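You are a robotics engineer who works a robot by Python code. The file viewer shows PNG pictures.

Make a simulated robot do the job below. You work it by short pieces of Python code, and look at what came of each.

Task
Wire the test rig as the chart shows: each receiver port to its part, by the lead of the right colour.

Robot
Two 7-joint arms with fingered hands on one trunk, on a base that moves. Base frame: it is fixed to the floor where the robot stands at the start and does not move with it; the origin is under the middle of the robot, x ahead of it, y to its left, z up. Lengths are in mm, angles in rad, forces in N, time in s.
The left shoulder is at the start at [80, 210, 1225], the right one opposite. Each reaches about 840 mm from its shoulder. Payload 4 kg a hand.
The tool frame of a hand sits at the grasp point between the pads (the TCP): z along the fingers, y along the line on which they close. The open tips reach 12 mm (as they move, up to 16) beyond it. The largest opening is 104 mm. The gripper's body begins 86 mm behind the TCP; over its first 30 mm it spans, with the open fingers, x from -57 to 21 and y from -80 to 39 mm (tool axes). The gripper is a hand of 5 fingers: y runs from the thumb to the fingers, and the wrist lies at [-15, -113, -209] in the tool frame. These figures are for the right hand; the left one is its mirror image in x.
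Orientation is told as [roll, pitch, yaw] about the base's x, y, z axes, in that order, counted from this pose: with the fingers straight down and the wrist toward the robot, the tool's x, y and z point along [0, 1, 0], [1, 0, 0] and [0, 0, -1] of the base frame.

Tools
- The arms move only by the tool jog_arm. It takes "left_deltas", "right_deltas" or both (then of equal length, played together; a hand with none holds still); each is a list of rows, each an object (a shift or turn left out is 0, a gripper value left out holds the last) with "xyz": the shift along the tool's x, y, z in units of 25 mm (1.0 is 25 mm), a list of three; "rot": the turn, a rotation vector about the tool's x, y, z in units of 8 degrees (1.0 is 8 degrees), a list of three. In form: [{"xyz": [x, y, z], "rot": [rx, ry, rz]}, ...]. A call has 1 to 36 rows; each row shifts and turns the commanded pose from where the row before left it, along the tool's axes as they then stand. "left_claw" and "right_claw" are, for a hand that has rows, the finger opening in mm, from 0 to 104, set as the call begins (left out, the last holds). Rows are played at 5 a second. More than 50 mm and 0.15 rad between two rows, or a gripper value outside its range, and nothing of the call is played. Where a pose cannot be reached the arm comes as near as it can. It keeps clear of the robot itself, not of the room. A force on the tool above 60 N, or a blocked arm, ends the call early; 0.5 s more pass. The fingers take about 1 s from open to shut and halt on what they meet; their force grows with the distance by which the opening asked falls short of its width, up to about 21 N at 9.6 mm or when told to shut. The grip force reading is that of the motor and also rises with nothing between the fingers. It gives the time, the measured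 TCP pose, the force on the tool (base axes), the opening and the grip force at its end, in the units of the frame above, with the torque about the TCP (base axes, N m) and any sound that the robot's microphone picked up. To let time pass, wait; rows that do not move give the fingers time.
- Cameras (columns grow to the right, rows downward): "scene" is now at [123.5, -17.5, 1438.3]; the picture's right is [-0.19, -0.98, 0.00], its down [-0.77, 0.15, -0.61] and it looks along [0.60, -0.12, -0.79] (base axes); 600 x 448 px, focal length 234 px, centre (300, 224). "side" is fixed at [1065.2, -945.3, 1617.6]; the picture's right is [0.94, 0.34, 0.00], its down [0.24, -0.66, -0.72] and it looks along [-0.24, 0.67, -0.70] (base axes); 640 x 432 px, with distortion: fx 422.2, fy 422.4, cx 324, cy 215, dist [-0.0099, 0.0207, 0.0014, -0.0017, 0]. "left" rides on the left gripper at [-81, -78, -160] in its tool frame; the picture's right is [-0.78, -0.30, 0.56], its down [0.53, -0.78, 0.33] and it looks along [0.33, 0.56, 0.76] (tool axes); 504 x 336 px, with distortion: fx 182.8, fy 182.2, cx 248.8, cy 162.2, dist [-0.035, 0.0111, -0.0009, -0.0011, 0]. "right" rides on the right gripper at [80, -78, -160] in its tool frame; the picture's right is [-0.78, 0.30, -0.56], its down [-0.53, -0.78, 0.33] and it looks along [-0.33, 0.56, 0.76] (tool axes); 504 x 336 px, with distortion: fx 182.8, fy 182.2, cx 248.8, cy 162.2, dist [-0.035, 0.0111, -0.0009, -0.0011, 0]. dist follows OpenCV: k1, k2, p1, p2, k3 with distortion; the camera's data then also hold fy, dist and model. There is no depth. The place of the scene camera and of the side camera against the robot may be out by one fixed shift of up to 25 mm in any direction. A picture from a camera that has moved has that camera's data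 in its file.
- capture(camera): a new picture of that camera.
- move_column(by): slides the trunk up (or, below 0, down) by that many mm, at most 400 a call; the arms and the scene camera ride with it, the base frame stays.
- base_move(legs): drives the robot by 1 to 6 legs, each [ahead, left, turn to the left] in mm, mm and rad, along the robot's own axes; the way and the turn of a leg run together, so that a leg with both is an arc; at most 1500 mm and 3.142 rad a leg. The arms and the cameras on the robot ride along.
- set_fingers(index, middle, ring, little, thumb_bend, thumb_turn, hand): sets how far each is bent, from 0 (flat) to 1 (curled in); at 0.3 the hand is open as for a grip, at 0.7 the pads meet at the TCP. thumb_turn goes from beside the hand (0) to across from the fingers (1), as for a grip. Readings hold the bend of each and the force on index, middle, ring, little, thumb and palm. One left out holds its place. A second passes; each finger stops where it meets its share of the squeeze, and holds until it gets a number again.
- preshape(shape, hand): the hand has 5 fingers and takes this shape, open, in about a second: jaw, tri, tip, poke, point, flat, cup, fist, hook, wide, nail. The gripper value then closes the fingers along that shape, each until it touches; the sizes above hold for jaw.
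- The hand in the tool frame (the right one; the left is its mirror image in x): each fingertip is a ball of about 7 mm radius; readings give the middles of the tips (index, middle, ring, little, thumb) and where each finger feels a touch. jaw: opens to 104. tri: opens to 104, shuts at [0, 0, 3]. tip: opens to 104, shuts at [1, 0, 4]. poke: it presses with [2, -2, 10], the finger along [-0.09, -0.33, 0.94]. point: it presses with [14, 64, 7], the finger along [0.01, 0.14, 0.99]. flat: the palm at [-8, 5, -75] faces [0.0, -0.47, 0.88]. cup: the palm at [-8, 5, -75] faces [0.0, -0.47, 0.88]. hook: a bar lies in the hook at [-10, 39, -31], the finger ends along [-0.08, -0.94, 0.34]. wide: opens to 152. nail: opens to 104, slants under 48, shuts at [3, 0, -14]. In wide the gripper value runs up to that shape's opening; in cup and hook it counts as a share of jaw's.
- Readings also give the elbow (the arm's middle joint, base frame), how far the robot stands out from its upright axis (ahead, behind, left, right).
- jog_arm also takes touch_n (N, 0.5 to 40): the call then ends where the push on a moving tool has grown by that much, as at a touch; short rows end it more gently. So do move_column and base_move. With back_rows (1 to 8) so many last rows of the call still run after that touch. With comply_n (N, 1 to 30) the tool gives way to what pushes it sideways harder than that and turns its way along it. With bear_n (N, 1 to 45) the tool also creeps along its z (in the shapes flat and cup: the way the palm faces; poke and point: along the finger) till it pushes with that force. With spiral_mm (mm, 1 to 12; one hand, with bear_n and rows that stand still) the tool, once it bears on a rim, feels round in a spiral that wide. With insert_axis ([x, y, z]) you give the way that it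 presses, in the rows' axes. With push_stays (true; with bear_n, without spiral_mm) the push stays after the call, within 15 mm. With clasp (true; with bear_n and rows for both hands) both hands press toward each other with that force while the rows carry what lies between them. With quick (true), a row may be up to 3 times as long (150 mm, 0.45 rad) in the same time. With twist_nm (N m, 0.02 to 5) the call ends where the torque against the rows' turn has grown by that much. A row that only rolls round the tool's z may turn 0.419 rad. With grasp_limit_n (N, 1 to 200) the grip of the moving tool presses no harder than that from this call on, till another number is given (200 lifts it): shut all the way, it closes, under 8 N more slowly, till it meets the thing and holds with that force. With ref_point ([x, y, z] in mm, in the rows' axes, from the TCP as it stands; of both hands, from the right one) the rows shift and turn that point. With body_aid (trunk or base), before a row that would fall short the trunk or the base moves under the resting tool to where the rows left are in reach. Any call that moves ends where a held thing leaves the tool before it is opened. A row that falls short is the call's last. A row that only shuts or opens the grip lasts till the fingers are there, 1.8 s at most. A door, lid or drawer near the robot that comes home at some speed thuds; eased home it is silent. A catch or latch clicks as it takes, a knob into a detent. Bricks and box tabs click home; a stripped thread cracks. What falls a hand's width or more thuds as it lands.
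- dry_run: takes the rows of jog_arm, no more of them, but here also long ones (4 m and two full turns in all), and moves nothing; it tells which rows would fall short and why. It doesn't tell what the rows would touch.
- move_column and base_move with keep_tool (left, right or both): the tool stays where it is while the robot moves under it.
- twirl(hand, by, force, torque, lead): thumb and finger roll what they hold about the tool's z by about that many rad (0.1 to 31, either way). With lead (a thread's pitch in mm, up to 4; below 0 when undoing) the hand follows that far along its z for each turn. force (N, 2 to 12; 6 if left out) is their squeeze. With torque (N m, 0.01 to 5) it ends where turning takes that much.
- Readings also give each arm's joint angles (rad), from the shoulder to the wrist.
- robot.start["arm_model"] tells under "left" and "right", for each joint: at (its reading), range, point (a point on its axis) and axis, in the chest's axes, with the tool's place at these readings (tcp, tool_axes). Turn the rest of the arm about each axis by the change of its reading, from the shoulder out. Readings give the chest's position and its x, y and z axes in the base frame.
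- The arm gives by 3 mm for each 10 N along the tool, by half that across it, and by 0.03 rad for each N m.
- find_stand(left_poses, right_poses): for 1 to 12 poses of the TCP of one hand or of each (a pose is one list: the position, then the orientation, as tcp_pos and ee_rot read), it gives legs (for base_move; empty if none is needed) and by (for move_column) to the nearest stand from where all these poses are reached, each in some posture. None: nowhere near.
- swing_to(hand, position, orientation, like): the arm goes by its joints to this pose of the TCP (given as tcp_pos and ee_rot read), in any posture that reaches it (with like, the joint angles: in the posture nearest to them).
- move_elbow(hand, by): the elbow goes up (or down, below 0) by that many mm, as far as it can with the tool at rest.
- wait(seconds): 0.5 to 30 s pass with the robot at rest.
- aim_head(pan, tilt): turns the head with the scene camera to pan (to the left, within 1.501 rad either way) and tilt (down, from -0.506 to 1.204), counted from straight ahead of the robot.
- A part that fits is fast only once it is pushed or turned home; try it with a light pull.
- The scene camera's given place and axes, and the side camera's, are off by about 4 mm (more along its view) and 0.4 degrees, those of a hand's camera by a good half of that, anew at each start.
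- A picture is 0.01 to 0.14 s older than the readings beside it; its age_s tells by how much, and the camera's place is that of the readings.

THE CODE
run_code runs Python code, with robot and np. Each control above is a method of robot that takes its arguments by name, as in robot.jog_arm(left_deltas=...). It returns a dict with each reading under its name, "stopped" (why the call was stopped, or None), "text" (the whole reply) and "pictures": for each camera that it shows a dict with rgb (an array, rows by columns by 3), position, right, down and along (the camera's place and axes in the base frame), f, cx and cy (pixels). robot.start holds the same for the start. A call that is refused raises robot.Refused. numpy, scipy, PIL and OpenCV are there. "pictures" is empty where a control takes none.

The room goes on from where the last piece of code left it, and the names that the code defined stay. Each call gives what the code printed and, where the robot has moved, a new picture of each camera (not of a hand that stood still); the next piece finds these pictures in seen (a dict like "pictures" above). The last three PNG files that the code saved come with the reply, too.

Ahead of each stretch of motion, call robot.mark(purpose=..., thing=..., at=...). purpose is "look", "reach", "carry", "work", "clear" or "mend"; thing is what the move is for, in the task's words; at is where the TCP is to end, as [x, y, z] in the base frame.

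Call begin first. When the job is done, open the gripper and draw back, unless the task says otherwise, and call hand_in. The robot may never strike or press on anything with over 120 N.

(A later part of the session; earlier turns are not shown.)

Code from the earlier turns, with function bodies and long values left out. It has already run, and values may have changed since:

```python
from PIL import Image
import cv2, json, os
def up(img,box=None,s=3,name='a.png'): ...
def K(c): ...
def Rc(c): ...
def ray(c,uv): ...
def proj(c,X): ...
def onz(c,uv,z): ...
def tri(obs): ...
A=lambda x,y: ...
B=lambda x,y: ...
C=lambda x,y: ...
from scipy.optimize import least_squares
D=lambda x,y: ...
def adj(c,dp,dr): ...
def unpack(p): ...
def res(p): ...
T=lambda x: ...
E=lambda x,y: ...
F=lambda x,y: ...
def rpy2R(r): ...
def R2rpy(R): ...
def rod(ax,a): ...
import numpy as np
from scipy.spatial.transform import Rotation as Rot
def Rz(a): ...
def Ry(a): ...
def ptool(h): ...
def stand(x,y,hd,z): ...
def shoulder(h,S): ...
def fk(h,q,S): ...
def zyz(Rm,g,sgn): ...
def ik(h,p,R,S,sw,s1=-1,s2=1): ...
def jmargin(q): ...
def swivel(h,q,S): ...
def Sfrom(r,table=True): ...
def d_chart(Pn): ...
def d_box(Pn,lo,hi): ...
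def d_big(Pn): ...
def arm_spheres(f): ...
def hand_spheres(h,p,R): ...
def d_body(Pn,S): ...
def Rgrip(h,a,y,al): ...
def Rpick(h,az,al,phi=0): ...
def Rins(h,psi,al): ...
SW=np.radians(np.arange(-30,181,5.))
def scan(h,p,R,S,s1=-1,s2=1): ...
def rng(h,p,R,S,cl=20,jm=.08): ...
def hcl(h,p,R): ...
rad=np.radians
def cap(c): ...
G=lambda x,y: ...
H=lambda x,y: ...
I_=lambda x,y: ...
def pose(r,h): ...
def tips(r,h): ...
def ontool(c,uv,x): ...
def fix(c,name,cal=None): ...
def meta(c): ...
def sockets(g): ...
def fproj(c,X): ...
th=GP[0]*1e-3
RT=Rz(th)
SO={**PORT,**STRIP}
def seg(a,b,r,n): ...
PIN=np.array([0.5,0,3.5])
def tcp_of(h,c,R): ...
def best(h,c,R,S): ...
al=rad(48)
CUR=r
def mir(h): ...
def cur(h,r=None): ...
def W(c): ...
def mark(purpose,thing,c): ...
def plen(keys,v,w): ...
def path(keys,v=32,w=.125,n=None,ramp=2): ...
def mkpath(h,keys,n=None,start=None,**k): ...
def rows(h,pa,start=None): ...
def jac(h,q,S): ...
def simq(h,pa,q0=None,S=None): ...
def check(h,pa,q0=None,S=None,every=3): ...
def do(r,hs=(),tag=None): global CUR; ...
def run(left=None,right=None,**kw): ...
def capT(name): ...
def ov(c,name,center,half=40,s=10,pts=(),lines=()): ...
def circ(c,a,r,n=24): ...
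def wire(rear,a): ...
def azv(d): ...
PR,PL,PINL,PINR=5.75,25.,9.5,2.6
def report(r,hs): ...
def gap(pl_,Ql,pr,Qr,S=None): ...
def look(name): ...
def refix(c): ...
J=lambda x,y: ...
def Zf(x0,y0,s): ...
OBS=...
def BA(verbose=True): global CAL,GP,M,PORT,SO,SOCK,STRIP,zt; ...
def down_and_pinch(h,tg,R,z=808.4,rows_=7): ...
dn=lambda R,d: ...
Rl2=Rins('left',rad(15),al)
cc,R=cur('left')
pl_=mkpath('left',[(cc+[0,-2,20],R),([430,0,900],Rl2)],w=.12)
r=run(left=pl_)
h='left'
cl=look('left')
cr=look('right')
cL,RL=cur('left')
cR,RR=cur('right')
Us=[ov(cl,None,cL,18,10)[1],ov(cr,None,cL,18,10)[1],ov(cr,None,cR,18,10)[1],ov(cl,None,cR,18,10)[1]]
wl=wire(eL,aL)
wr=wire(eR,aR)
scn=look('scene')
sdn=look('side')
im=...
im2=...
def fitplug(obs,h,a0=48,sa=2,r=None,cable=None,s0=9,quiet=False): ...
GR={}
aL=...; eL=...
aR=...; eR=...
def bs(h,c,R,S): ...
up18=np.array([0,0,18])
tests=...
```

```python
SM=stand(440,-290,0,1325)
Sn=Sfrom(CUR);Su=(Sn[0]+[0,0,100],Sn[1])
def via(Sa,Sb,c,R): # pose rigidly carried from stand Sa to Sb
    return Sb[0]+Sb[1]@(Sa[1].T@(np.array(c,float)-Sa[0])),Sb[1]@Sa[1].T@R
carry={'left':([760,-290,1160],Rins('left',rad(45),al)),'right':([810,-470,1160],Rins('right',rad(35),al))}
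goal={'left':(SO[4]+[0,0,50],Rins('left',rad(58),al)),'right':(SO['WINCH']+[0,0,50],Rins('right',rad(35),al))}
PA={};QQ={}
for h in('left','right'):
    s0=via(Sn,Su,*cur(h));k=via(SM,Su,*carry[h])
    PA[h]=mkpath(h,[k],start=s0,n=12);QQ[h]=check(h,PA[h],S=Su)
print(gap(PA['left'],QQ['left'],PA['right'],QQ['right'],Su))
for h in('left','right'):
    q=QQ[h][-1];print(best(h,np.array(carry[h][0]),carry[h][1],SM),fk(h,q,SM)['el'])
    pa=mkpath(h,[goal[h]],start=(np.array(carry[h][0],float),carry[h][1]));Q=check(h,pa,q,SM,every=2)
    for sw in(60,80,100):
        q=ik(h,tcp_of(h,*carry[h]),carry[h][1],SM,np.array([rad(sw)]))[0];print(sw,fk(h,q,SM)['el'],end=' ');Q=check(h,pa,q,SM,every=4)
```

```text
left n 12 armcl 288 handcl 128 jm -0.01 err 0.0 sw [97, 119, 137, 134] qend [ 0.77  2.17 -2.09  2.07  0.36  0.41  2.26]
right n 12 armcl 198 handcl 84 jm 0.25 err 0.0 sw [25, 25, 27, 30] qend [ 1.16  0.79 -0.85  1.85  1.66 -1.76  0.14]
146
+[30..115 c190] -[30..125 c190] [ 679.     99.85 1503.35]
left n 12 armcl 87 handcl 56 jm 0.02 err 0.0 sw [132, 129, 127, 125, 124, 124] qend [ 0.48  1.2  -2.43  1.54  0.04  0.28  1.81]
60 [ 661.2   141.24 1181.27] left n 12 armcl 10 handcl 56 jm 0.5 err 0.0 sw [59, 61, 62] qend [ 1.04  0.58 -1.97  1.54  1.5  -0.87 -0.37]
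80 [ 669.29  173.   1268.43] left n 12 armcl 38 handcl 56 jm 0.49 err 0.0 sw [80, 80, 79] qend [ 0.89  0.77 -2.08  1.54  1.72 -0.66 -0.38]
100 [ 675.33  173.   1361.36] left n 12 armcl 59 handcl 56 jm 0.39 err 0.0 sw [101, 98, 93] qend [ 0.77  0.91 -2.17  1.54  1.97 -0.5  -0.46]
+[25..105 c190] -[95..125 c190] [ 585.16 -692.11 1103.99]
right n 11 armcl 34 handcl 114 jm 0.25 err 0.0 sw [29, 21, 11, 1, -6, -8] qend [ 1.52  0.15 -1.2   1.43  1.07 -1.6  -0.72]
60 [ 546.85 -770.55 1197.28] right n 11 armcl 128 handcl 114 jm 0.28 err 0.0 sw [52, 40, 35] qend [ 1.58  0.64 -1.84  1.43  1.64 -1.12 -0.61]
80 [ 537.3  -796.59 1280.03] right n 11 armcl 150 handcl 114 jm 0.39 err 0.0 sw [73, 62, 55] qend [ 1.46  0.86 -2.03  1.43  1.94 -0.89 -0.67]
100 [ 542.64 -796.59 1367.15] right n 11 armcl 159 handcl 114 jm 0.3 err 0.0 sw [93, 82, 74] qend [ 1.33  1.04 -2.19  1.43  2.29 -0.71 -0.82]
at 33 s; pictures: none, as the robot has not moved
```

```python
Su=(Sn[0]+[0,0,235],Sn[1]);SH=stand(440,-290,0,1460)
carry={'left':(np.array([740,-290,1145.]),Rins('left',rad(52),al)),'right':(np.array([810,-460,1145.]),Rins('right',rad(35),al))}
for h in('left','right'):
    s0=via(Sn,Su,*cur(h));k=via(SH,Su,*carry[h])
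    PA[h]=mkpath(h,[k],start=s0,n=10);QQ[h]=check(h,PA[h],S=Su)
for h in('left','right'):
    q=QQ[h][-1];k=via(SH,SM,*carry[h]);print(best(h,*k,SM),fk(h,q,SH)['el'])
    pa=mkpath(h,[goal[h]],start=k);Q=check(h,pa,q,SM,every=2)
q=ik('right',tcp_of('right',*k),k[1],SM,np.array([rad(65)]))[0];Q=check('right',pa,q,SM,every=2)
qq=np.linspace(CUR['right_joint angles'],q,8);print(fk('right',qq,Su)['p'].round(0).tolist(),fk('right',qq,Su)['R'][:,:,1].round(1)[:,2])
```

```text
left n 10 armcl 280 handcl 169 jm 0.13 err 0.0 sw [85, 105, 124, 134] qend [ 0.57  1.72 -2.44  1.88  0.53  0.33  1.66]
right n 10 armcl 245 handcl 129 jm 0.31 err 0.0 sw [27, 21, 14, 10] qend [ 1.33  0.42 -1.08  1.7   1.33 -1.7  -0.29]
+[40..115 c128] -[105..130 c128] [ 758.53   88.84 1519.65]
left n 7 armcl 82 handcl 56 jm 0.07 err 0.0 sw [133, 132, 131, 132] qend [ 0.41  1.26 -2.5   1.54  0.43  0.3   1.5 ]
+[0..100 c190] -[0..120 c190] [ 527.37 -613.74 1181.87]
right n 7 armcl 34 handcl 114 jm 0.31 err 0.0 sw [9, 1, -5, -8] qend [ 1.52  0.15 -1.19  1.43  1.07 -1.6  -0.72]
right n 7 armcl 149 handcl 114 jm 0.4 err 0.0 sw [64, 60, 56, 54] qend [ 1.47  0.85 -2.02  1.43  1.92 -0.9  -0.67]
[[438.0, -256.0, 1101.0], [436.0, -264.0, 1122.0], [427.0, -270.0, 1138.0], [413.0, -273.0, 1148.0], [393.0, -275.0, 1152.0], [368.0, -276.0, 1153.0], [340.0, -275.0, 1150.0], [308.0, -272.0, 1147.0]] [-0.   0.   0.1  0.1  0.1  0.1  0.  -0. ]
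at 33 s; pictures: none, as the robot has not moved
```

```python
mark('carry','green lead',SO[4]+[0,0,17])
r=do(robot.move_column(by=235),['left','right'])
Su=Sfrom(CUR);print(Su[0])
k=via(SH,Su,*carry['left']);pa=mkpath('left',[k]);check('left',pa)
r=run(left=pa)
def swing(h,c,R,sw,s2=1):
    S=Sfrom(CUR);p=tcp_of(h,c,R);q=ik(h,p,R,S,np.array([rad(sw)]),-1,s2)[0]
    return do(robot.swing_to(hand=h,position=(RT@p).tolist(),orientation=R2rpy(RT@R).tolist(),like=q.tolist()),[h],'swing')
k=via(SH,Su,*carry['right']);r=swing('right',*k,65)
print(r['left_joint angles'],r['right_joint angles'],r['left_finger forces'],r['right_finger forces'],r['stands out'])
```

```text
left c [ 429.8    1.3 1131.8] sw 84 jm 0.36 armcl 352 F [-0.   1.4 -1.1] w 6.3 ff 9.9
right c [ 441.7 -252.7 1098.8] sw 27 jm 0.71 armcl 243 F [-0.6 -0.7 -0.3] w 3.6 ff 9.2
[   3.71   -0.18 1459.4 ]
left n 10 armcl 279 handcl 170 jm 0.13 err 0.0 sw [86, 105, 123, 133] qend [ 0.57  1.71 -2.43  1.88  0.51  0.33  1.68]
left c [ 289.6  -87.  1145.9] sw 134 jm 0.13 armcl 280 F [-0.3  0.5 -0.5] w 6.3 ff 9.3
  err [-0.7 -0.5  2.3] [-0.2 -0.  -0.1]
right c [ 308.5 -269.7 1143. ] sw 60 jm 0.41 armcl 370 F [ 0.1  0.4 -0.5] w 3.6 ff 9.0
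[0.567, 1.717, -2.438, 1.881, 0.527, 0.333, 1.662] [1.459, 1.061, -1.787, 1.705, 1.932, -1.047, -0.333] [7.9, 0.0, 0.0, 0.0, 8.3, 0.1] [9.5, 0.0, 0.1, 0.0, 9.6, 0.0] [456.0, 270.0, 453.0, 547.0]
at 41 s; pictures: scene, right, left, side
```

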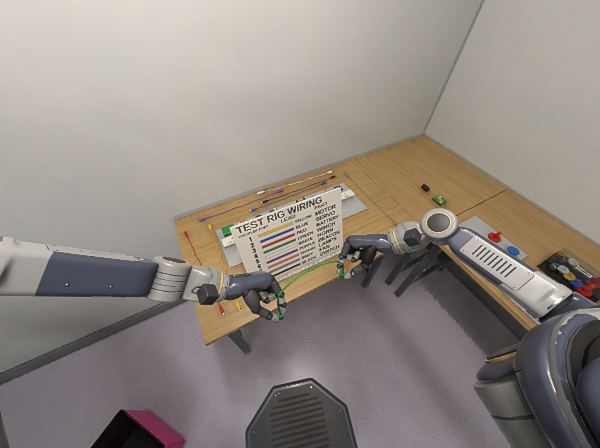

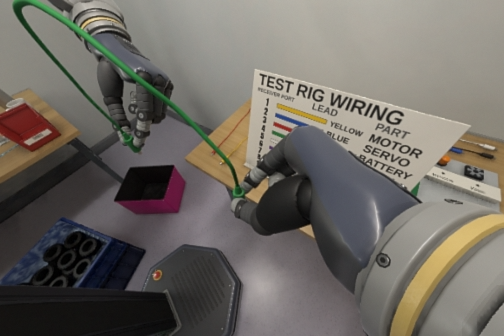

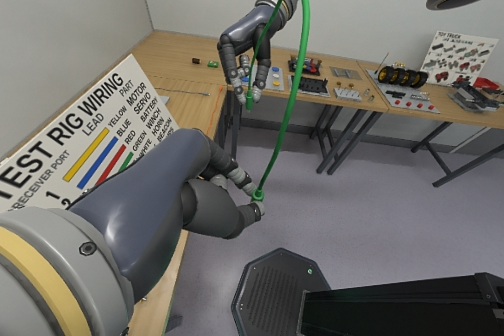

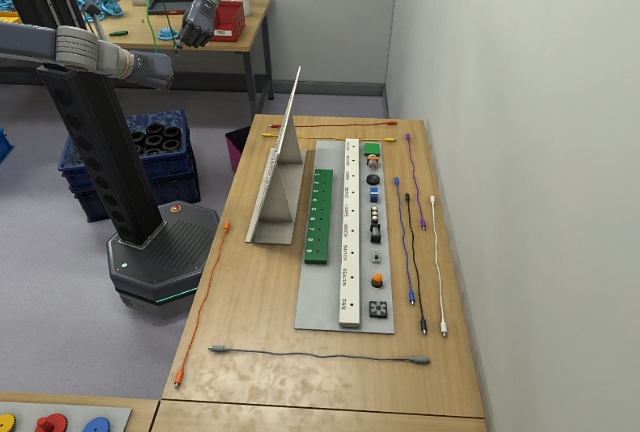

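```python
def leg_to(x,y,hd):
    x0,y0,h0=CUR['robot x, y, heading'];g=RT@np.array([x,y,0.]);d=Rz(h0).T@(g-[x0,y0,0]);t=hd+th-h0
    if abs(t)<1e-3: return [float(d[0]),float(d[1]),float(t)]
    V=np.array([[np.sin(t),-(1-np.cos(t))],[1-np.cos(t),np.sin(t)]])/t
    a=np.linalg.solve(V,d[:2]);return [float(a[0]),float(a[1]),float(t)]
lg=leg_to(432,-290,0);print(lg)
r=do(robot.base_move(legs=[lg]),['left','right'])
S=Sfrom(CUR);print(S[0],np.degrees(np.arctan2(S[1][1,0],S[1][0,0])),r['left_finger forces'],r['right_finger forces'])
r=do(robot.aim_head(pan=0.0,tilt=1.204))
```

```text
[476.4529553786097, -223.5982187900449, 0.2911967541389765]
left c [ 737.3 -285.3 1144.4] sw 134 jm 0.13 armcl 190 F [ 0.9 -0.7 -0.4] w 6.3 ff 9.0
right c [ 808.4 -452.7 1142.6] sw 60 jm 0.4 armcl 204 F [ 0.3  0.5 -0.6] w 3.6 ff 9.3
[ 436.41 -287.39 1461.3 ] 0.29628900622617155 [7.8, 0.1, 0.0, 0.0, 8.3, 0.0] [9.8, 0.1, 0.0, 0.0, 9.6, 0.0]
at 46 s; pictures: scene, right, left, side
```

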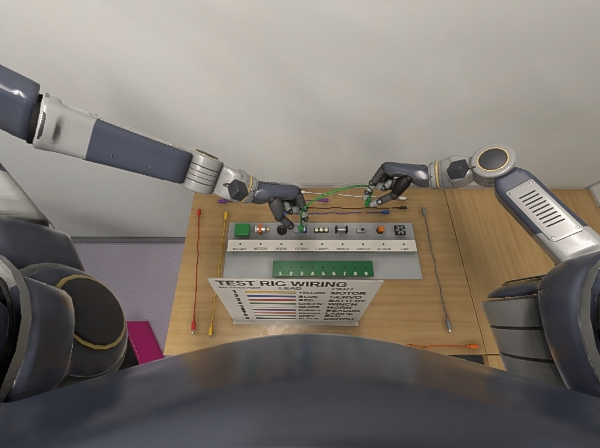

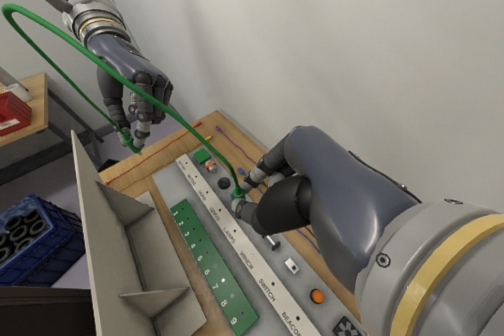

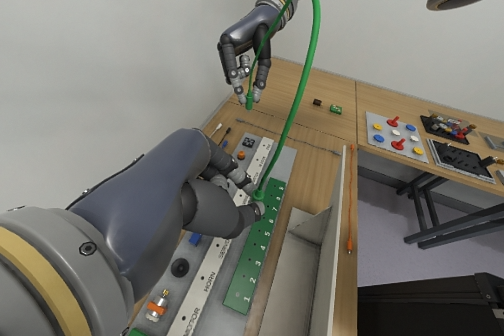

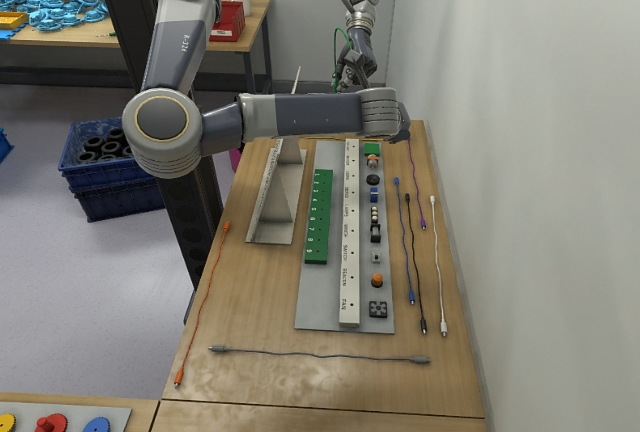

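```python
cl=look('left');cr=look('right');scn=look('scene');sdn=look('side')
def hole(c,X,rad_px=None,thr=.12):
    u0=fproj(c,RT@X);g=c['rgb'].astype(float).mean(2);Hh,Ww=g.shape
    if not(6<u0[0]<Ww-7 and 6<u0[1]<Hh-7): return None
    rp=3.2*c['f']/np.linalg.norm(RT@X-c['position']);n=int(np.ceil(rp+3))
    x0,y0=int(round(u0[0])),int(round(u0[1]))
    if min(x0,y0)<n or x0+n>=Ww or y0+n>=Hh: return None
    pt=g[y0-n:y0+n+1,x0-n:x0+n+1];yy,xx=np.mgrid[-n:n+1,-n:n+1];bg=np.median(pt)
    sm=cv2.GaussianBlur(pt,(0,0),.7)+1e3*(np.hypot(xx,yy)>3);j,i=np.unravel_index(sm.argmin(),sm.shape);m=np.array([i-n,j-n],float)
    for _ in range(4):
        w=np.clip(bg-pt-.04*bg,0,None)*(np.hypot(xx-m[0],yy-m[1])<rp+1.2)
        if w.sum()<=0: return None
        m=np.array([(w*xx).sum(),(w*yy).sum()])/w.sum()
    con=(bg-pt[j,i])/bg;ring=pt[(np.hypot(xx-m[0],yy-m[1])>rp+1.3)&(np.hypot(xx-m[0],yy-m[1])<rp+2.6)]
    if con<thr or ring.std()/bg>.14: return None
    return m+[x0,y0],m+[x0,y0]-u0,con
FOUND={}
for c in(cl,cr,scn,sdn):
    o={k:hole(c,X) for k,X in SO.items()};FOUND[c['name']]={k:v for k,v in o.items() if v is not None}
    print(c['name'],{k:v[1].round(1).tolist() for k,v in FOUND[c['name']].items()})
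im1,_=ov(cl,None,SO[5],(60,100),4,pts=list(SO.values()));im2,_=ov(cr,None,SO[5],(80,100),4,pts=list(SO.values()))
Image.fromarray(np.hstack([im1,im2])).save('a.png')
```

```text
left {2: [-0.7, 0.9], 3: [-0.7, 0.9], 4: [-0.7, 0.7], 5: [-0.9, 0.9], 6: [-0.6, 0.7], 8: [-0.7, 0.5], 9: [-0.5, 0.8], 'MOTOR': [-1.1, 1.1], 'HORN': [-0.9, 0.8], 'SERVO': [-0.8, 0.7], 'WINCH': [-0.6, 0.6], 'BEACON': [-0.5, 0.7], 'FAN': [-0.5, 0.8]}
right {1: [0.5, 0.2], 2: [0.3, 0.1], 3: [0.2, 0.1], 4: [0.1, -0.1], 5: [-0.0, -0.1], 9: [-0.4, -0.4], 'BATTERY': [0.3, 0.5], 'MOTOR': [0.3, 0.5], 'HORN': [0.1, 0.4], 'SERVO': [-0.0, 0.2], 'LAMPS': [-0.2, 0.1], 'SWITCH': [-0.5, -0.3], 'BEACON': [-0.8, -0.5]}
scene {1: [-0.5, -0.2], 2: [-0.4, -0.1], 3: [-0.5, -0.2], 4: [-0.5, -0.3], 5: [-0.5, -0.3], 6: [-0.5, -0.3], 7: [-0.6, -0.4], 8: [-0.6, -0.4], 9: [-0.6, -0.3], 'BATTERY': [-0.4, -0.1], 'MOTOR': [-0.5, -0.1], 'HORN': [-0.4, -0.2], 'SERVO': [-0.5, -0.2], 'LAMPS': [-0.6, -0.3], 'WINCH': [-0.6, -0.3], 'SWITCH': [-0.7, -0.3], 'BEACON': [-0.8, -0.4], 'FAN': [-0.8, -0.4]}
side {1: [0.2, 0.0], 2: [0.2, 0.0], 3: [-0.0, 0.1], 4: [0.1, 0.1], 5: [0.1, -0.1], 6: [0.1, -0.1], 7: [-0.0, 0.1], 8: [0.0, -0.0], 9: [-0.0, -0.0], 'BATTERY': [-0.1, -0.1], 'MOTOR': [-0.1, -0.0], 'HORN': [-0.0, -0.0], 'SERVO': [-0.0, -0.1], 'LAMPS': [0.0, 0.0], 'WINCH': [0.0, -0.0], 'SWITCH': [0.1, -0.0], 'BEACON': [0.1, -0.1], 'FAN': [0.2, -0.1]}
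at 46 s; pictures: a.png
```

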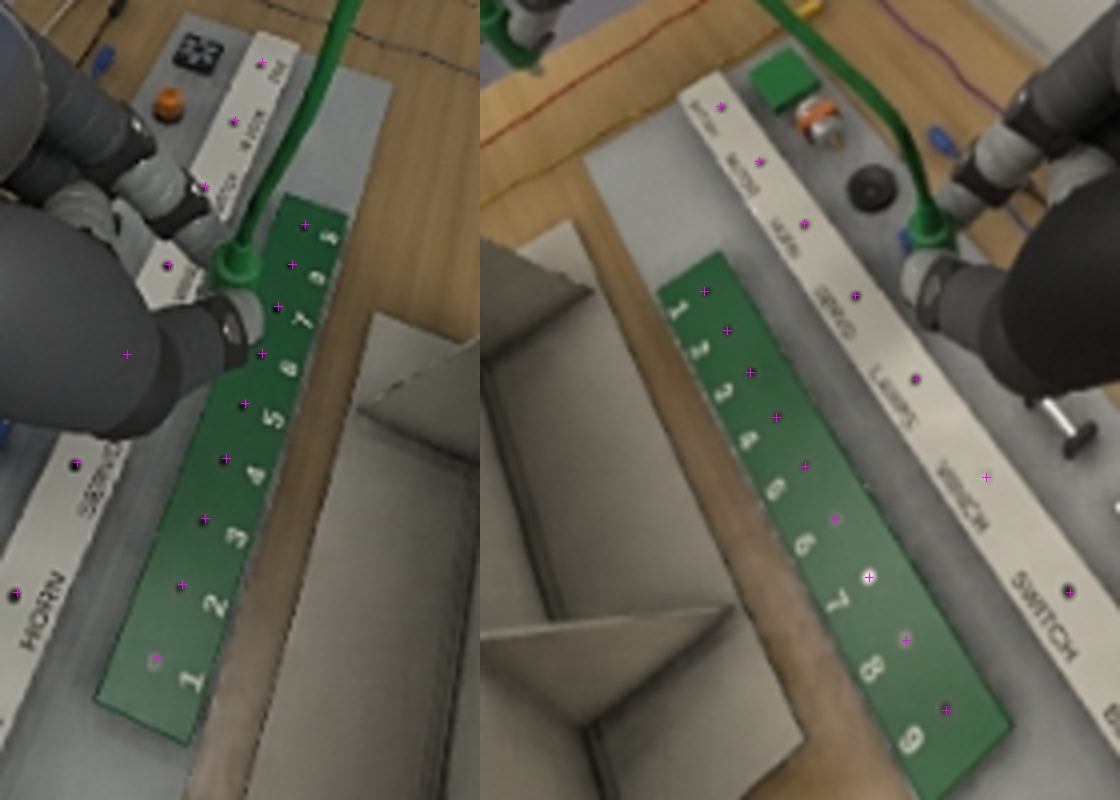

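```python
def addholes(cs_,sg=.25,mx=2.2,skip=()):
    for c in cs_:
        n=0;ds=[]
        for k,X in SO.items():
            if k in skip: continue
            v=hole(c,X)
            if v is not None and np.linalg.norm(v[1])<mx: OBS.append((k,c['name'],c['raw'],v[0],sg));ds.append(v[1])
        print(c['name'],len(ds),np.mean(ds,0) if ds else '',end='; ')
    print()
OBS=[o for o in OBS if not(o[1]=='side' and o[0] in SO)]
addholes([cl,cr,scn,sdn])
r=do(robot.move_column(by=-135),['left','right'])
cl=look('left');cr=look('right');scn=look('scene')
addholes([cl,cr,scn])
s=BA()
print(SO[4],SO['WINCH'])
cl,cr=refix(cl),refix(cr)
for c in(cl,cr): print({k:v[1].round(1).tolist() for k,v in {k:hole(c,X) for k,X in SO.items()}.items() if v is not None})
```

```text
left 13 [-0.71  0.78]; right 13 [0.01 0.05]; scene 18 [-0.55 -0.27]; side 18 [ 0.04 -0.02]; 
left c [ 736.4 -284.2 1011.5] sw 133 jm 0.13 armcl 106 F [ 0.1 -0.1  0. ] w 6.6 ff 9.2
right c [ 806.7 -450.9 1009.7] sw 60 jm 0.41 armcl 174 F [-0.8 -0.3  0.2] w 3.5 ff 9.3
left 12 [-0.36  0.72]; right 13 [ 0.99 -0.73]; scene 17 [-0.47 -0.37]; 
cost 98.3 n 422 zt 800.9 rig [ 291.77  791.73 -366.5   823.6    76.14  705.68 -366.65  823.41   38.06] 
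 {'scene': [7.4, 5.8, 6.9, -5.2, -6.1, -1.3], 'side': [8.6, 3.2, 10.3, 1.0, -3.6, 4.6], 'left': [1.1, -1.2, 5.2, 1.2, -0.7, -4.0], 'right': [-0.5, 5.1, 2.7, -4.0, -7.0, 2.9]}
[ 705.54 -328.89  823.41] [ 791.55 -442.98  823.6 ]
{2: [0.4, 0.1], 3: [0.3, -0.0], 4: [0.3, 0.1], 5: [0.2, 0.1], 6: [0.1, 0.1], 7: [0.1, -0.1], 8: [0.2, -0.1], 9: [0.2, 0.1], 'HORN': [0.3, -0.0], 'SWITCH': [0.1, -0.1], 'BEACON': [0.1, 0.0], 'FAN': [0.1, -0.1]}
{1: [0.2, -0.2], 2: [0.5, -0.1], 3: [0.5, -0.1], 4: [0.4, -0.2], 5: [0.4, -0.4], 6: [0.5, -0.3], 9: [0.2, -0.4], 'BATTERY': [0.4, -0.4], 'MOTOR': [0.2, -0.2], 'HORN': [0.2, -0.2], 'SERVO': [0.3, -0.2], 'LAMPS': [0.2, -0.1], 'WINCH': [0.2, -0.1], 'SWITCH': [0.1, -0.1]}
at 48 s; pictures: scene, right, left, side
```

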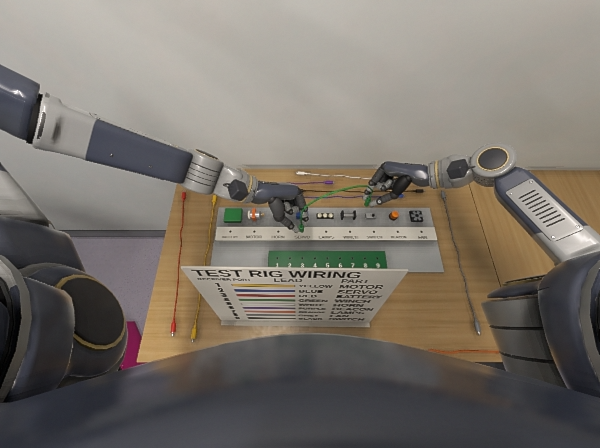

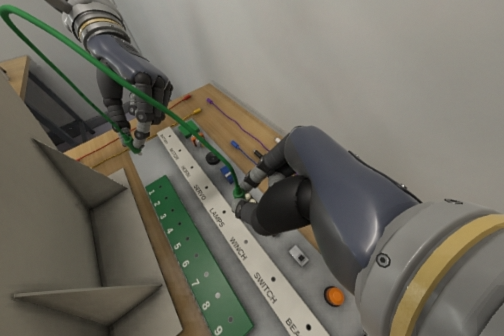

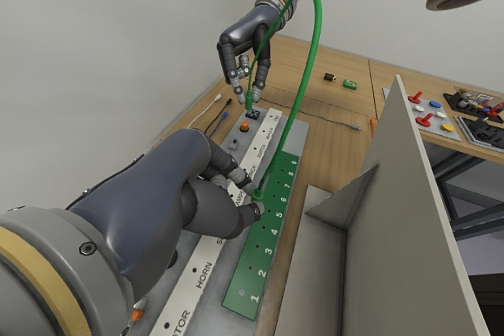

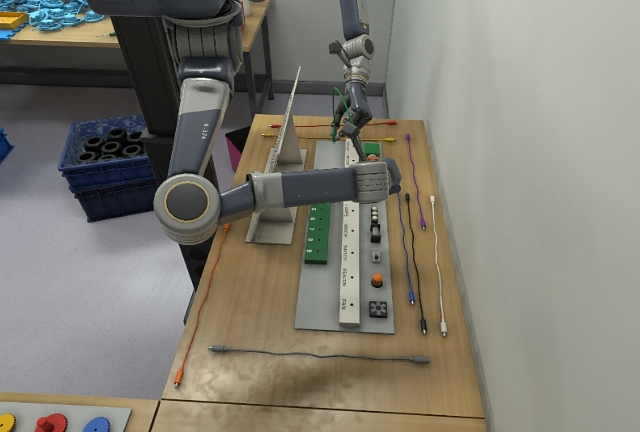

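```python
def cfor(h,sock,R,gap_):
    e,a=GR[h];tip=R@(e+a*(PL+PINL));return SO[sock]+[0,0,gap_]-tip
RL=Rins('left',rad(58),al);RR=Rins('right',rad(35),al)
cL=cfor('left',4,RL,8);cR=cfor('right','WINCH',RR,8);print(cL,cR)
pl_=mkpath('left',[(cL+[0,0,30],RL),(cL,RL)],v=25);pr=mkpath('right',[(cR+[0,0,30],RR),(cR,RR)],n=len(pl_))
Ql=check('left',pl_);Qr=check('right',pr);print(gap(pl_,Ql,pr,Qr))
r=run(left=pl_,right=pr,touch_n=None) if False else run(left=pl_,right=pr)
def pnp(c,skip=(),mx=3):
    ob=[(X,v[0]) for k,X in SO.items() if k not in skip for v in [hole(c,X)] if v is not None and np.linalg.norm(v[1])<mx]
    R=Rc(c)
    def mk(x):
        c2=dict(c);c2['position']=c['position']+x[:3];c2['right'],c2['down'],c2['along']=Rot.from_rotvec(x[3:]*1e-3).as_matrix()@R;return c2
    def res(x):
        c2=mk(x);return np.r_[np.concatenate([(fproj(c2,RT@X)-u)/.15 for X,u in ob]) if ob else [],x[:3]/1.5,x[3:]/3]
    s=least_squares(res,np.zeros(6),loss='soft_l1')
    print(c['name'],'holes',len(ob),'shift',T(s.x[:3]).round(1),s.x[3:].round(1),'rms',(np.sqrt(np.mean(s.fun[:-6]**2))*.15).round(2) if ob else None)
    return mk(s.x)
def held(h,r=None):
    cc,R=cur(h,r);e,a=GR[h];return cc+R@e,R@a
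def plugviews(specs,half=18,s=10,wires=True):
    ims=[];Us=[]
    for c,h in specs:
        e,a=held(h);im,U=ov(c,None,e+a*16,half,s,lines=wire(e,a) if wires else ());ims.append(im);Us.append(U)
    return np.hstack(ims),Us
cl=pnp(look('left'));cr=pnp(look('right'));sdn=look('side');scn=pnp(look('scene'))
im,Us=plugviews([(cl,'left'),(cr,'left'),(cr,'right'),(cl,'right')],20,9);im2,_=plugviews([(cl,'left'),(cr,'left'),(cr,'right'),(cl,'right')],20,9,False)
Image.fromarray(np.vstack([im,im2])).save('a.png')
```

```text
[ 709.39 -329.46  858.1 ] [ 794.55 -443.84  858.21]
left n 9 armcl 87 handcl 60 jm 0.07 err 0.0 sw [133, 133, 133] qend [ 0.37  1.22 -2.5   1.45  0.43  0.34  1.51]
right n 9 armcl 141 handcl 118 jm 0.38 err 0.0 sw [56, 52, 49] qend [ 1.46  0.78 -1.95  1.35  1.87 -0.96 -0.7 ]
92
left c [ 708.4 -329.8  858.3] sw 133 jm 0.06 armcl 84 F [-0.6  0.5 -0.1] w 6.6 ff 9.7
right c [ 793.4 -446.1  856.6] sw 48 jm 0.39 armcl 141 F [-0.1 -0.5  0.1] w 3.5 ff 9.4
  err [-1.  -0.3  0.2] [-0.1  0.1 -0.2]
  err [-1.1 -2.2 -1.6] [-0.3  0.  -0.3]
left holes 7 shift [ 0.   0.3 -0.5] [-2.1 -0.5 -1.5] rms 0.06
right holes 6 shift [ 1.5 -0.4  0.3] [1.7 1.8 1.4] rms 0.13
scene holes 14 shift [-0.4  0.4 -0.4] [-0.3 -0.4 -0.8] rms 0.12
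at 50 s; pictures: scene, right, left, side, a.png
```

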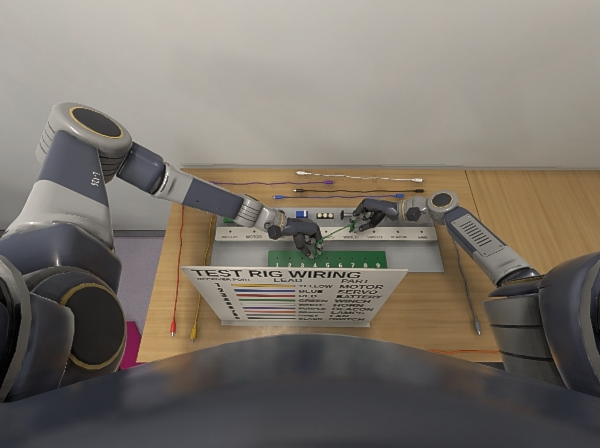

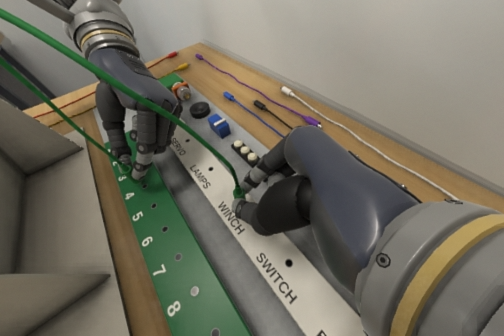

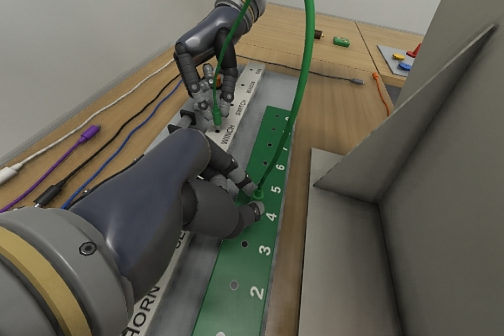

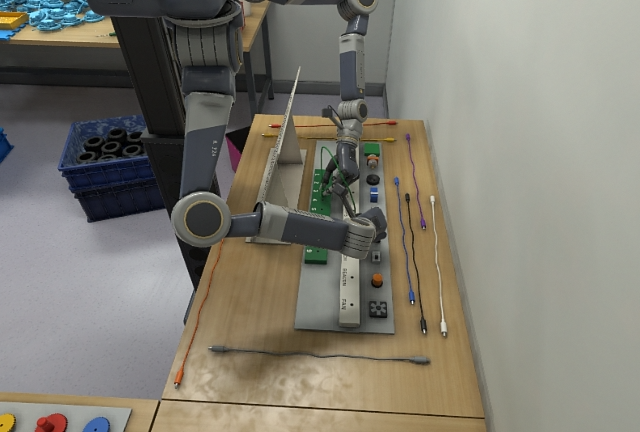

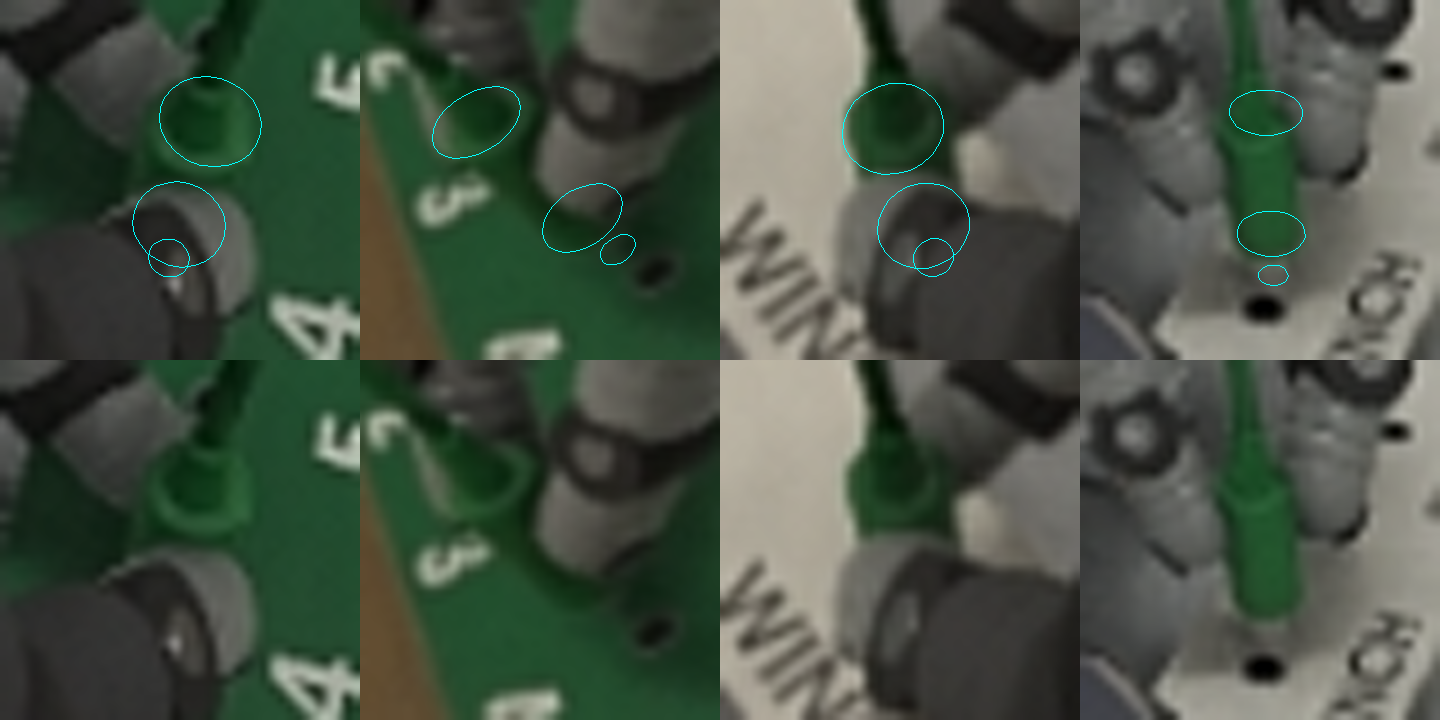

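```python
def corr_pose(h,cown):
    cc,R=cur(h);c0=fix(cown['raw'],h);dR=RT.T@Rc(cown).T@Rc(c0)@RT
    return T(cown['position'])+dR@(cc-T(c0['position'])),dR@R
def fit2(h,cown,obs,sock=None,a0=48,sa=2,cable=None,s0=9,ss=2):
    cc,R=corr_pose(h,cown);p=tcp_of(h,cc,R);m=mir(h)
    ft=np.array(CUR[h+'_fingertips']);ymid=.5*((ft[0,1]+ft[4,1])/2+.4)+.5*-1.3
    def un(x): return p+R@x[:3],R@(np.array([-np.cos(x[3])*np.cos(x[4]),np.sin(x[4]),np.sin(x[3])*np.cos(x[4])])*m)
    def res(x):
        e,a=un(x);o=[]
        for c,uv,s_,sg in obs: o+=list((fproj(c,RT@(e+a*s_))-uv)/sg)
        if cable is not None:
            u0=fproj(cown,RT@e);d=fproj(cown,RT@(e-10*a))-u0;d/=np.linalg.norm(d);w=np.array(cable)-u0;o.append((d[0]*w[1]-d[1]*w[0])/.3)
        sg_=a@(cc-e);g=R.T@(e+a*sg_-p)
        o+=[(g[1]-ymid)/.8,(sg_-s0)/ss,(np.degrees(x[3])-a0)/sa,np.degrees(x[4])/2.5]
        return np.array(o)
    at=np.array([-np.cos(rad(a0)),0,np.sin(rad(a0))])*m
    s=least_squares(res,np.r_[PIN*m-at*9,rad(a0),0]);e,a=un(s.x)
    GR[h]=(R.T@(e-cc),R.T@a);tip=e+a*(PL+PINL)
    print(h,'alpha %.1f ay %.1f s %.1f'%(np.degrees(s.x[3]),np.degrees(s.x[4]),a@(cc-e)),'rear(tool)',s.x[:3].round(1),'a',a.round(2),'tip-hole',(tip-SO[sock]).round(1) if sock else '','res',s.fun.round(1))
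    return e,a
eL,aL=fit2('left',cl,[(cl,Us[0](200,127),0,.3),(cr,Us[1](126,120),0,.4),(cr,Us[1](210,215),PL,1.)],4,cable=Us[0](217,60))
eR,aR=fit2('right',cr,[(cr,Us[2](177,125),0,.3),(cl,Us[3](176,130),0,.4),(cl,Us[3](187,240),PL,.5)],'WINCH',cable=Us[2](166,60))
im=[ov(c_,None,e_+a_*20,20,9,lines=wire(e_,a_)+[circ(SO[k_],[0,0,1],3)])[0] for c_,e_,a_,k_ in((cr,eL,aL,4),(sdn,eL,aL,4),(cl,eR,aR,'WINCH'),(scn,eR,aR,'WINCH'))]
Image.fromarray(np.hstack(im)).save('a.png')
```

```text
left alpha 48.8 ay -1.8 s 7.2 rear(tool) [-7.3 -1.4 -0.1] a [-0.03  0.02 -1.  ] tip-hole [-1.  -0.6  7.4] res [ 0.2 -0.3 -0.4 -0.3  1.8  0.5  0.1 -1.  -0.9  0.4 -0.7]
right alpha 48.4 ay -2.5 s 5.4 rear(tool) [ 6.9 -0.7  1.9] a [-0.04 -0.02 -1.  ] tip-hole [-1.2 -1.8  4.2] res [ 0.8 -0.2  0.1 -1.4  0.2  1.1  0.9  0.5 -1.8  0.2 -1. ]
at 50 s; pictures: a.png
```

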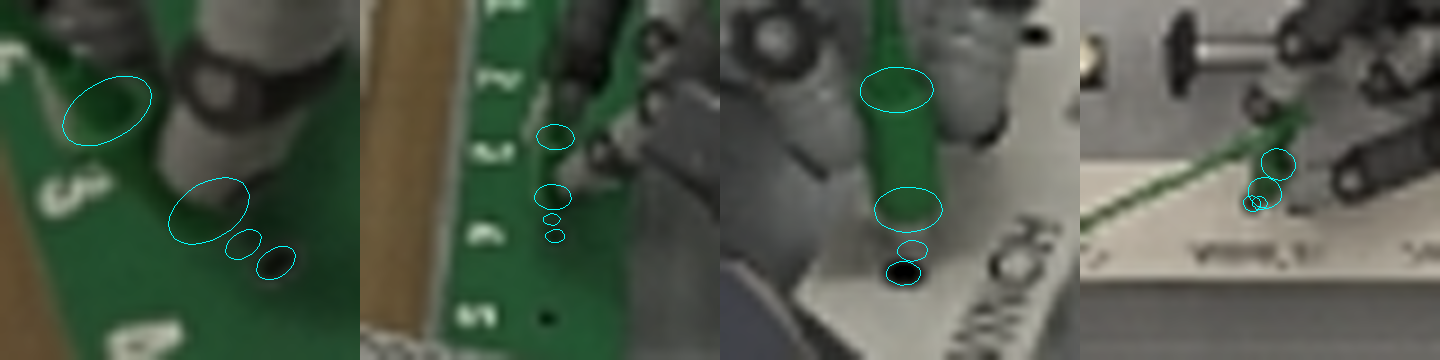

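```python
mark('work','green lead into WINCH',SO['WINCH']+[0,0,17])
def rel(h,ds,**kw):
    cc,R=cur(h);rw=[{'xyz':(R.T@np.array(d,float)/25).tolist()} for d in ds]
    r=do(robot.jog_arm(**{h+'_deltas':rw},**kw),[h]);c2,R2=cur(h)
    print('  moved',(c2-cc).round(1),'ff',r[h+'_finger forces'][::4],'tips',np.array(r[h+'_fingertips'])[[0,4]].tolist(),'touch',r[h+'_touch'][::4])
    return r
r=rel('right',[[.6,.8,-.5]]*2+[[0,0,-.8]]*20,touch_n=3)
cl=look('left');cr=look('right')
im,Us=plugviews([(cr,'right'),(cl,'right')],20,9);im2,_=plugviews([(cr,'right'),(cl,'right')],20,9,False)
Image.fromarray(np.hstack([im,im2])).save('a.png')
```

```text
right c [ 796.4 -444.2  844.9] sw 47 jm 0.4 armcl 132 F [0.3 0.5 0.2] w 2.8 ff 20.9
NOTE stopped in row 18 (right hand): the force on the tool changed by as much as was asked; the commanded pose now lies on the row's line, as far along as the tool got ["stopped in row 18 (right hand): the force on the tool changed by as much as was asked; the commanded pose now lies on the row's line, as far along as the tool got"]
  moved [  3.    1.9 -11.7] ff [18.1, 19.6] tips [[0.2, 8.2, 5.2], [0.8, -10.9, 3.3]] touch [[1.5, 4.1, 5.6], [2.0, -7.3, 3.3]]
at 54 s; pictures: scene, right, side, a.png
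```

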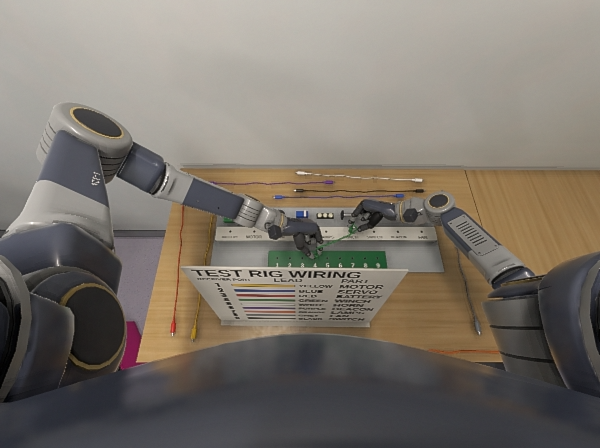

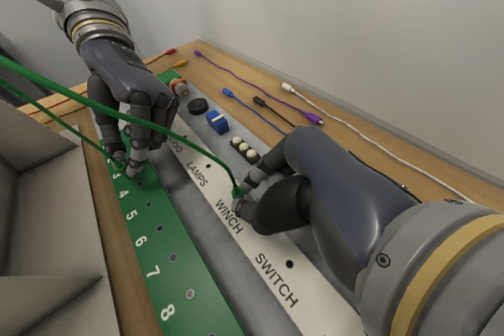

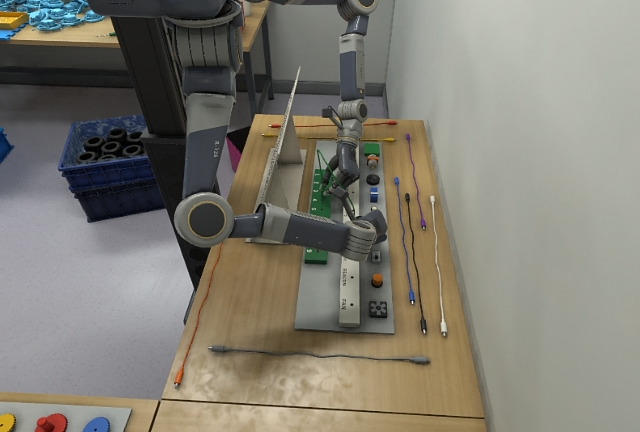

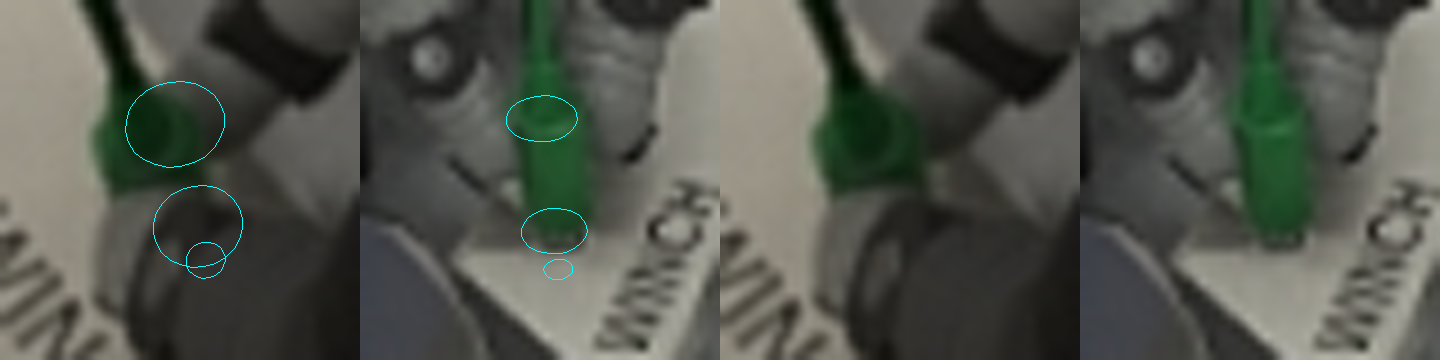

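```python
cl=pnp(cl,skip=['WINCH',4]);cr=pnp(cr,skip=['WINCH',4])
GR0=dict(GR)
eR,aR=fit2('right',cr,[(cr,Us[0](145,128),0,.3),(cl,Us[1](190,108),0,.4),(cl,Us[1](200,218),PL,.5)],'WINCH',cable=Us[0](122,60),sa=8,ss=4)
im=[ov(c_,None,e_+a_*20,16,14,lines=L_)[0] for c_,e_,a_,L_ in((cl,eR,aR,wire(eR,aR)+[circ(SO['WINCH'],[0,0,1],3)]),(cl,eR,aR,wire(SO['WINCH']+[0,0,PL],[0,0,-1])),(cr,eR,aR,wire(SO['WINCH']+[0,0,PL],[0,0,-1])))]
Image.fromarray(np.hstack(im)).save('a.png');print(CUR['text'][-900:])
```

```text
left holes 7 shift [ 0.1  0.2 -0.2] [-1.5 -0.4 -1.8] rms 0.07
right holes 3 shift [2.4 0.7 0.5] [-0.9 -0.4 -1.1] rms 0.06
right alpha 46.8 ay -1.4 s 8.4 rear(tool) [10.5 -3.6  1.3] a [-0.01 -0.04 -1.  ] tip-hole [ 0.8  1.3 -4.2] res [-0.3  0.  -1.4 -0.1 -1.5  0.5 -0.1 -3.4 -0.1 -0.2 -0.6]
right_bend: [0.67, 1.0, 1.0, 1.0, 0.67, 1.0]
right_finger forces: [18.1, 0.0, 0.1, 0.0, 19.6, 0.1]
right_fingertips: [[0.2, 8.2, 5.2], [-8.5, -2.2, -58.7], [-24.5, -4.2, -65.7], [-37.7, -5.8, -70.6], [0.8, -10.9, 3.3]]
right_touch: [[1.5, 4.1, 5.6], -, -, -, [2.0, -7.3, 3.3]]
right_joint angles: [1.464, 0.747, -1.943, 1.316, 1.847, -0.969, -0.723]
right_elbow: [700.0, -526.6, 1111.3]
right joints allow a turn about the tool's z of: [3.665, -1.571]
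trunk travel left (down, up): [-700.0, 140.0]
robot x, y, heading: [494.2, -149.9, 0.3]
stands out: [443.0, 270.0, 398.0, 491.0]
chest position: [499.8, -148.4, 1325.6]
chest axes: [[0.9561, 0.293, -0.0021], [-0.293, 0.9561, 0.0006], [0.0022, 0.0, 1.0]]
head pan, tilt: [-0.002, 1.199]
stopped in row 18 (right hand): the force on the tool changed by as much as was asked; the commanded pose now lies on the row's line, as far along as the tool got
at 54 s; pictures: a.png
```

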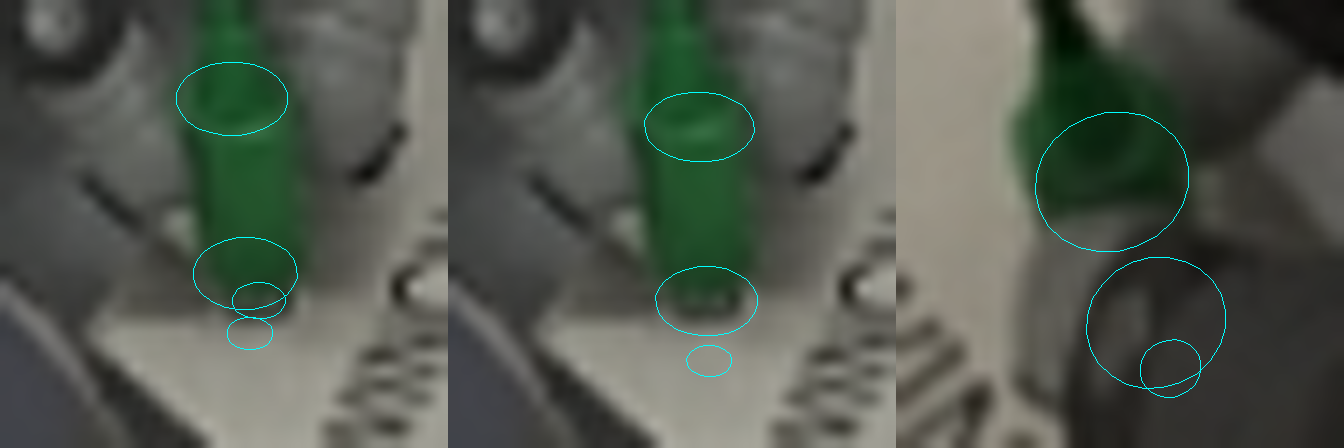

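```python
r=rel('right',[[-.2,-.7,-.7]]*2+[[0,0,-.8]]*11,touch_n=12)
cl=pnp(look('left'),skip=['WINCH',4]);cr=pnp(look('right'),skip=['WINCH',4])
def seatview(cs_,sock,half=16,s=12):
    L_=wire(SO[sock]+[0,0,PL],[0,0,-1])[:2]
    return np.hstack([ov(c_,None,SO[sock]+[0,0,14],half,s,lines=L_)[0] for c_ in cs_])
Image.fromarray(seatview([cl,cr],'WINCH')).save('a.png')
```

```text
right c [ 796.9 -448.   838.1] sw 46 jm 0.41 armcl 123 F [ 4.9 -4.3  2.1] w 0.2 ff 9.7
  moved [ 0.5 -3.8 -6.8] ff [10.6, 0.0] tips [[4.1, 1.7, 3.0], [-0.2, -5.5, 2.0]] touch [[4.5, -1.3, 5.3], None]
left holes 7 shift [ 0.3 -0.1 -2.1] [-0.9  0.2 -2.1] rms 0.07
right holes 4 shift [2.3 0.8 0.6] [-0.  -1.2 -1.2] rms 0.08
at 58 s; pictures: scene, right, side, a.png
```

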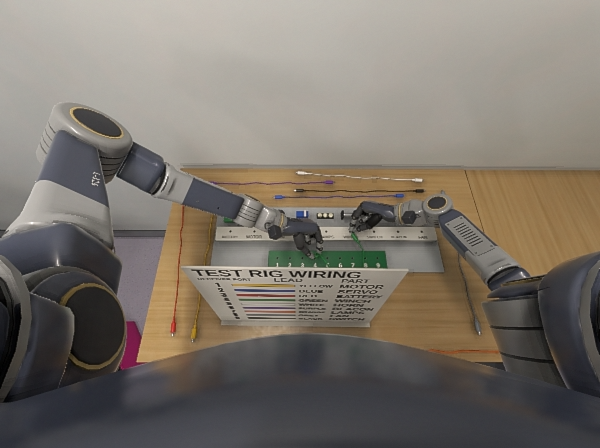

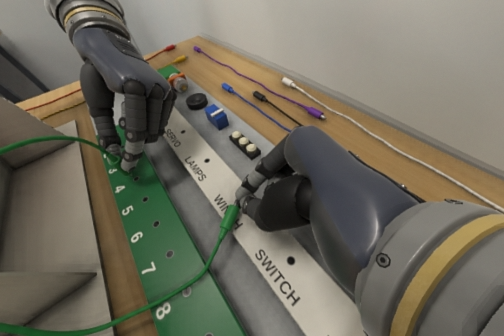

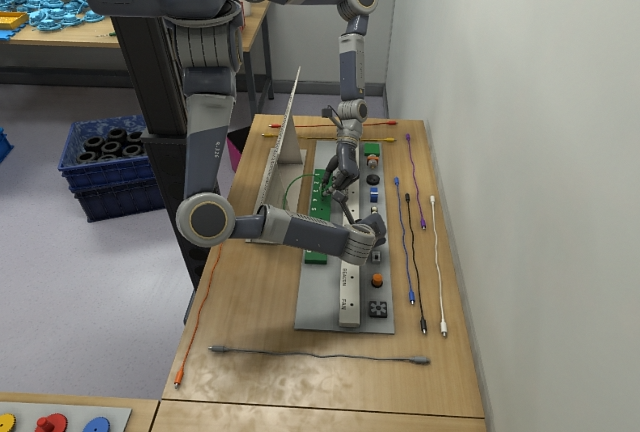

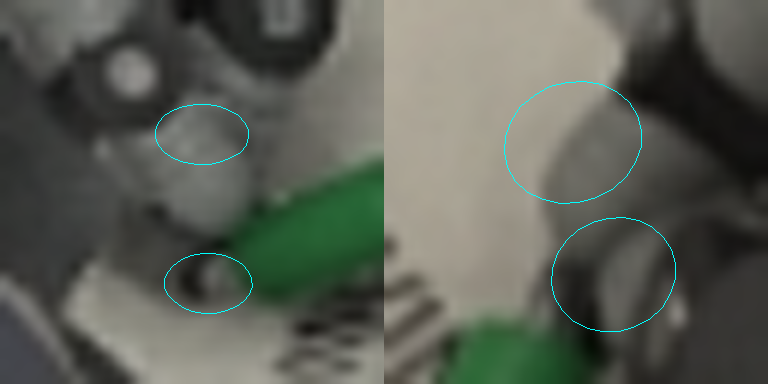

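```python
mark('mend','green lead',[810,-470,900])
cc,R=cur('right')
pa=mkpath('right',[(cc+[2,-3,15],R),(cc+[12,-25,60],R)],v=15)
r=run(right=pa,right_claw=26)
cl=look('left');cr=look('right');scn=look('scene');sdn=look('side')
im=[ov(c_,None,[760,-450,825],hf,s_)[0] for c_,hf,s_ in((cr,80,3),(cl,60,4),(scn,40,6))]
Image.fromarray(np.hstack(im)).save('a.png')
```

```text
right c [ 807.  -470.3  894.5] sw 49 jm 0.4 armcl 156 F [ 0.2 -0.8  0.6] w 28.4 ff 0.0
  err [-1.9  2.6 -3.6] [-0.1  0.2  0.4]
at 60 s; pictures: scene, right, side, a.png
```

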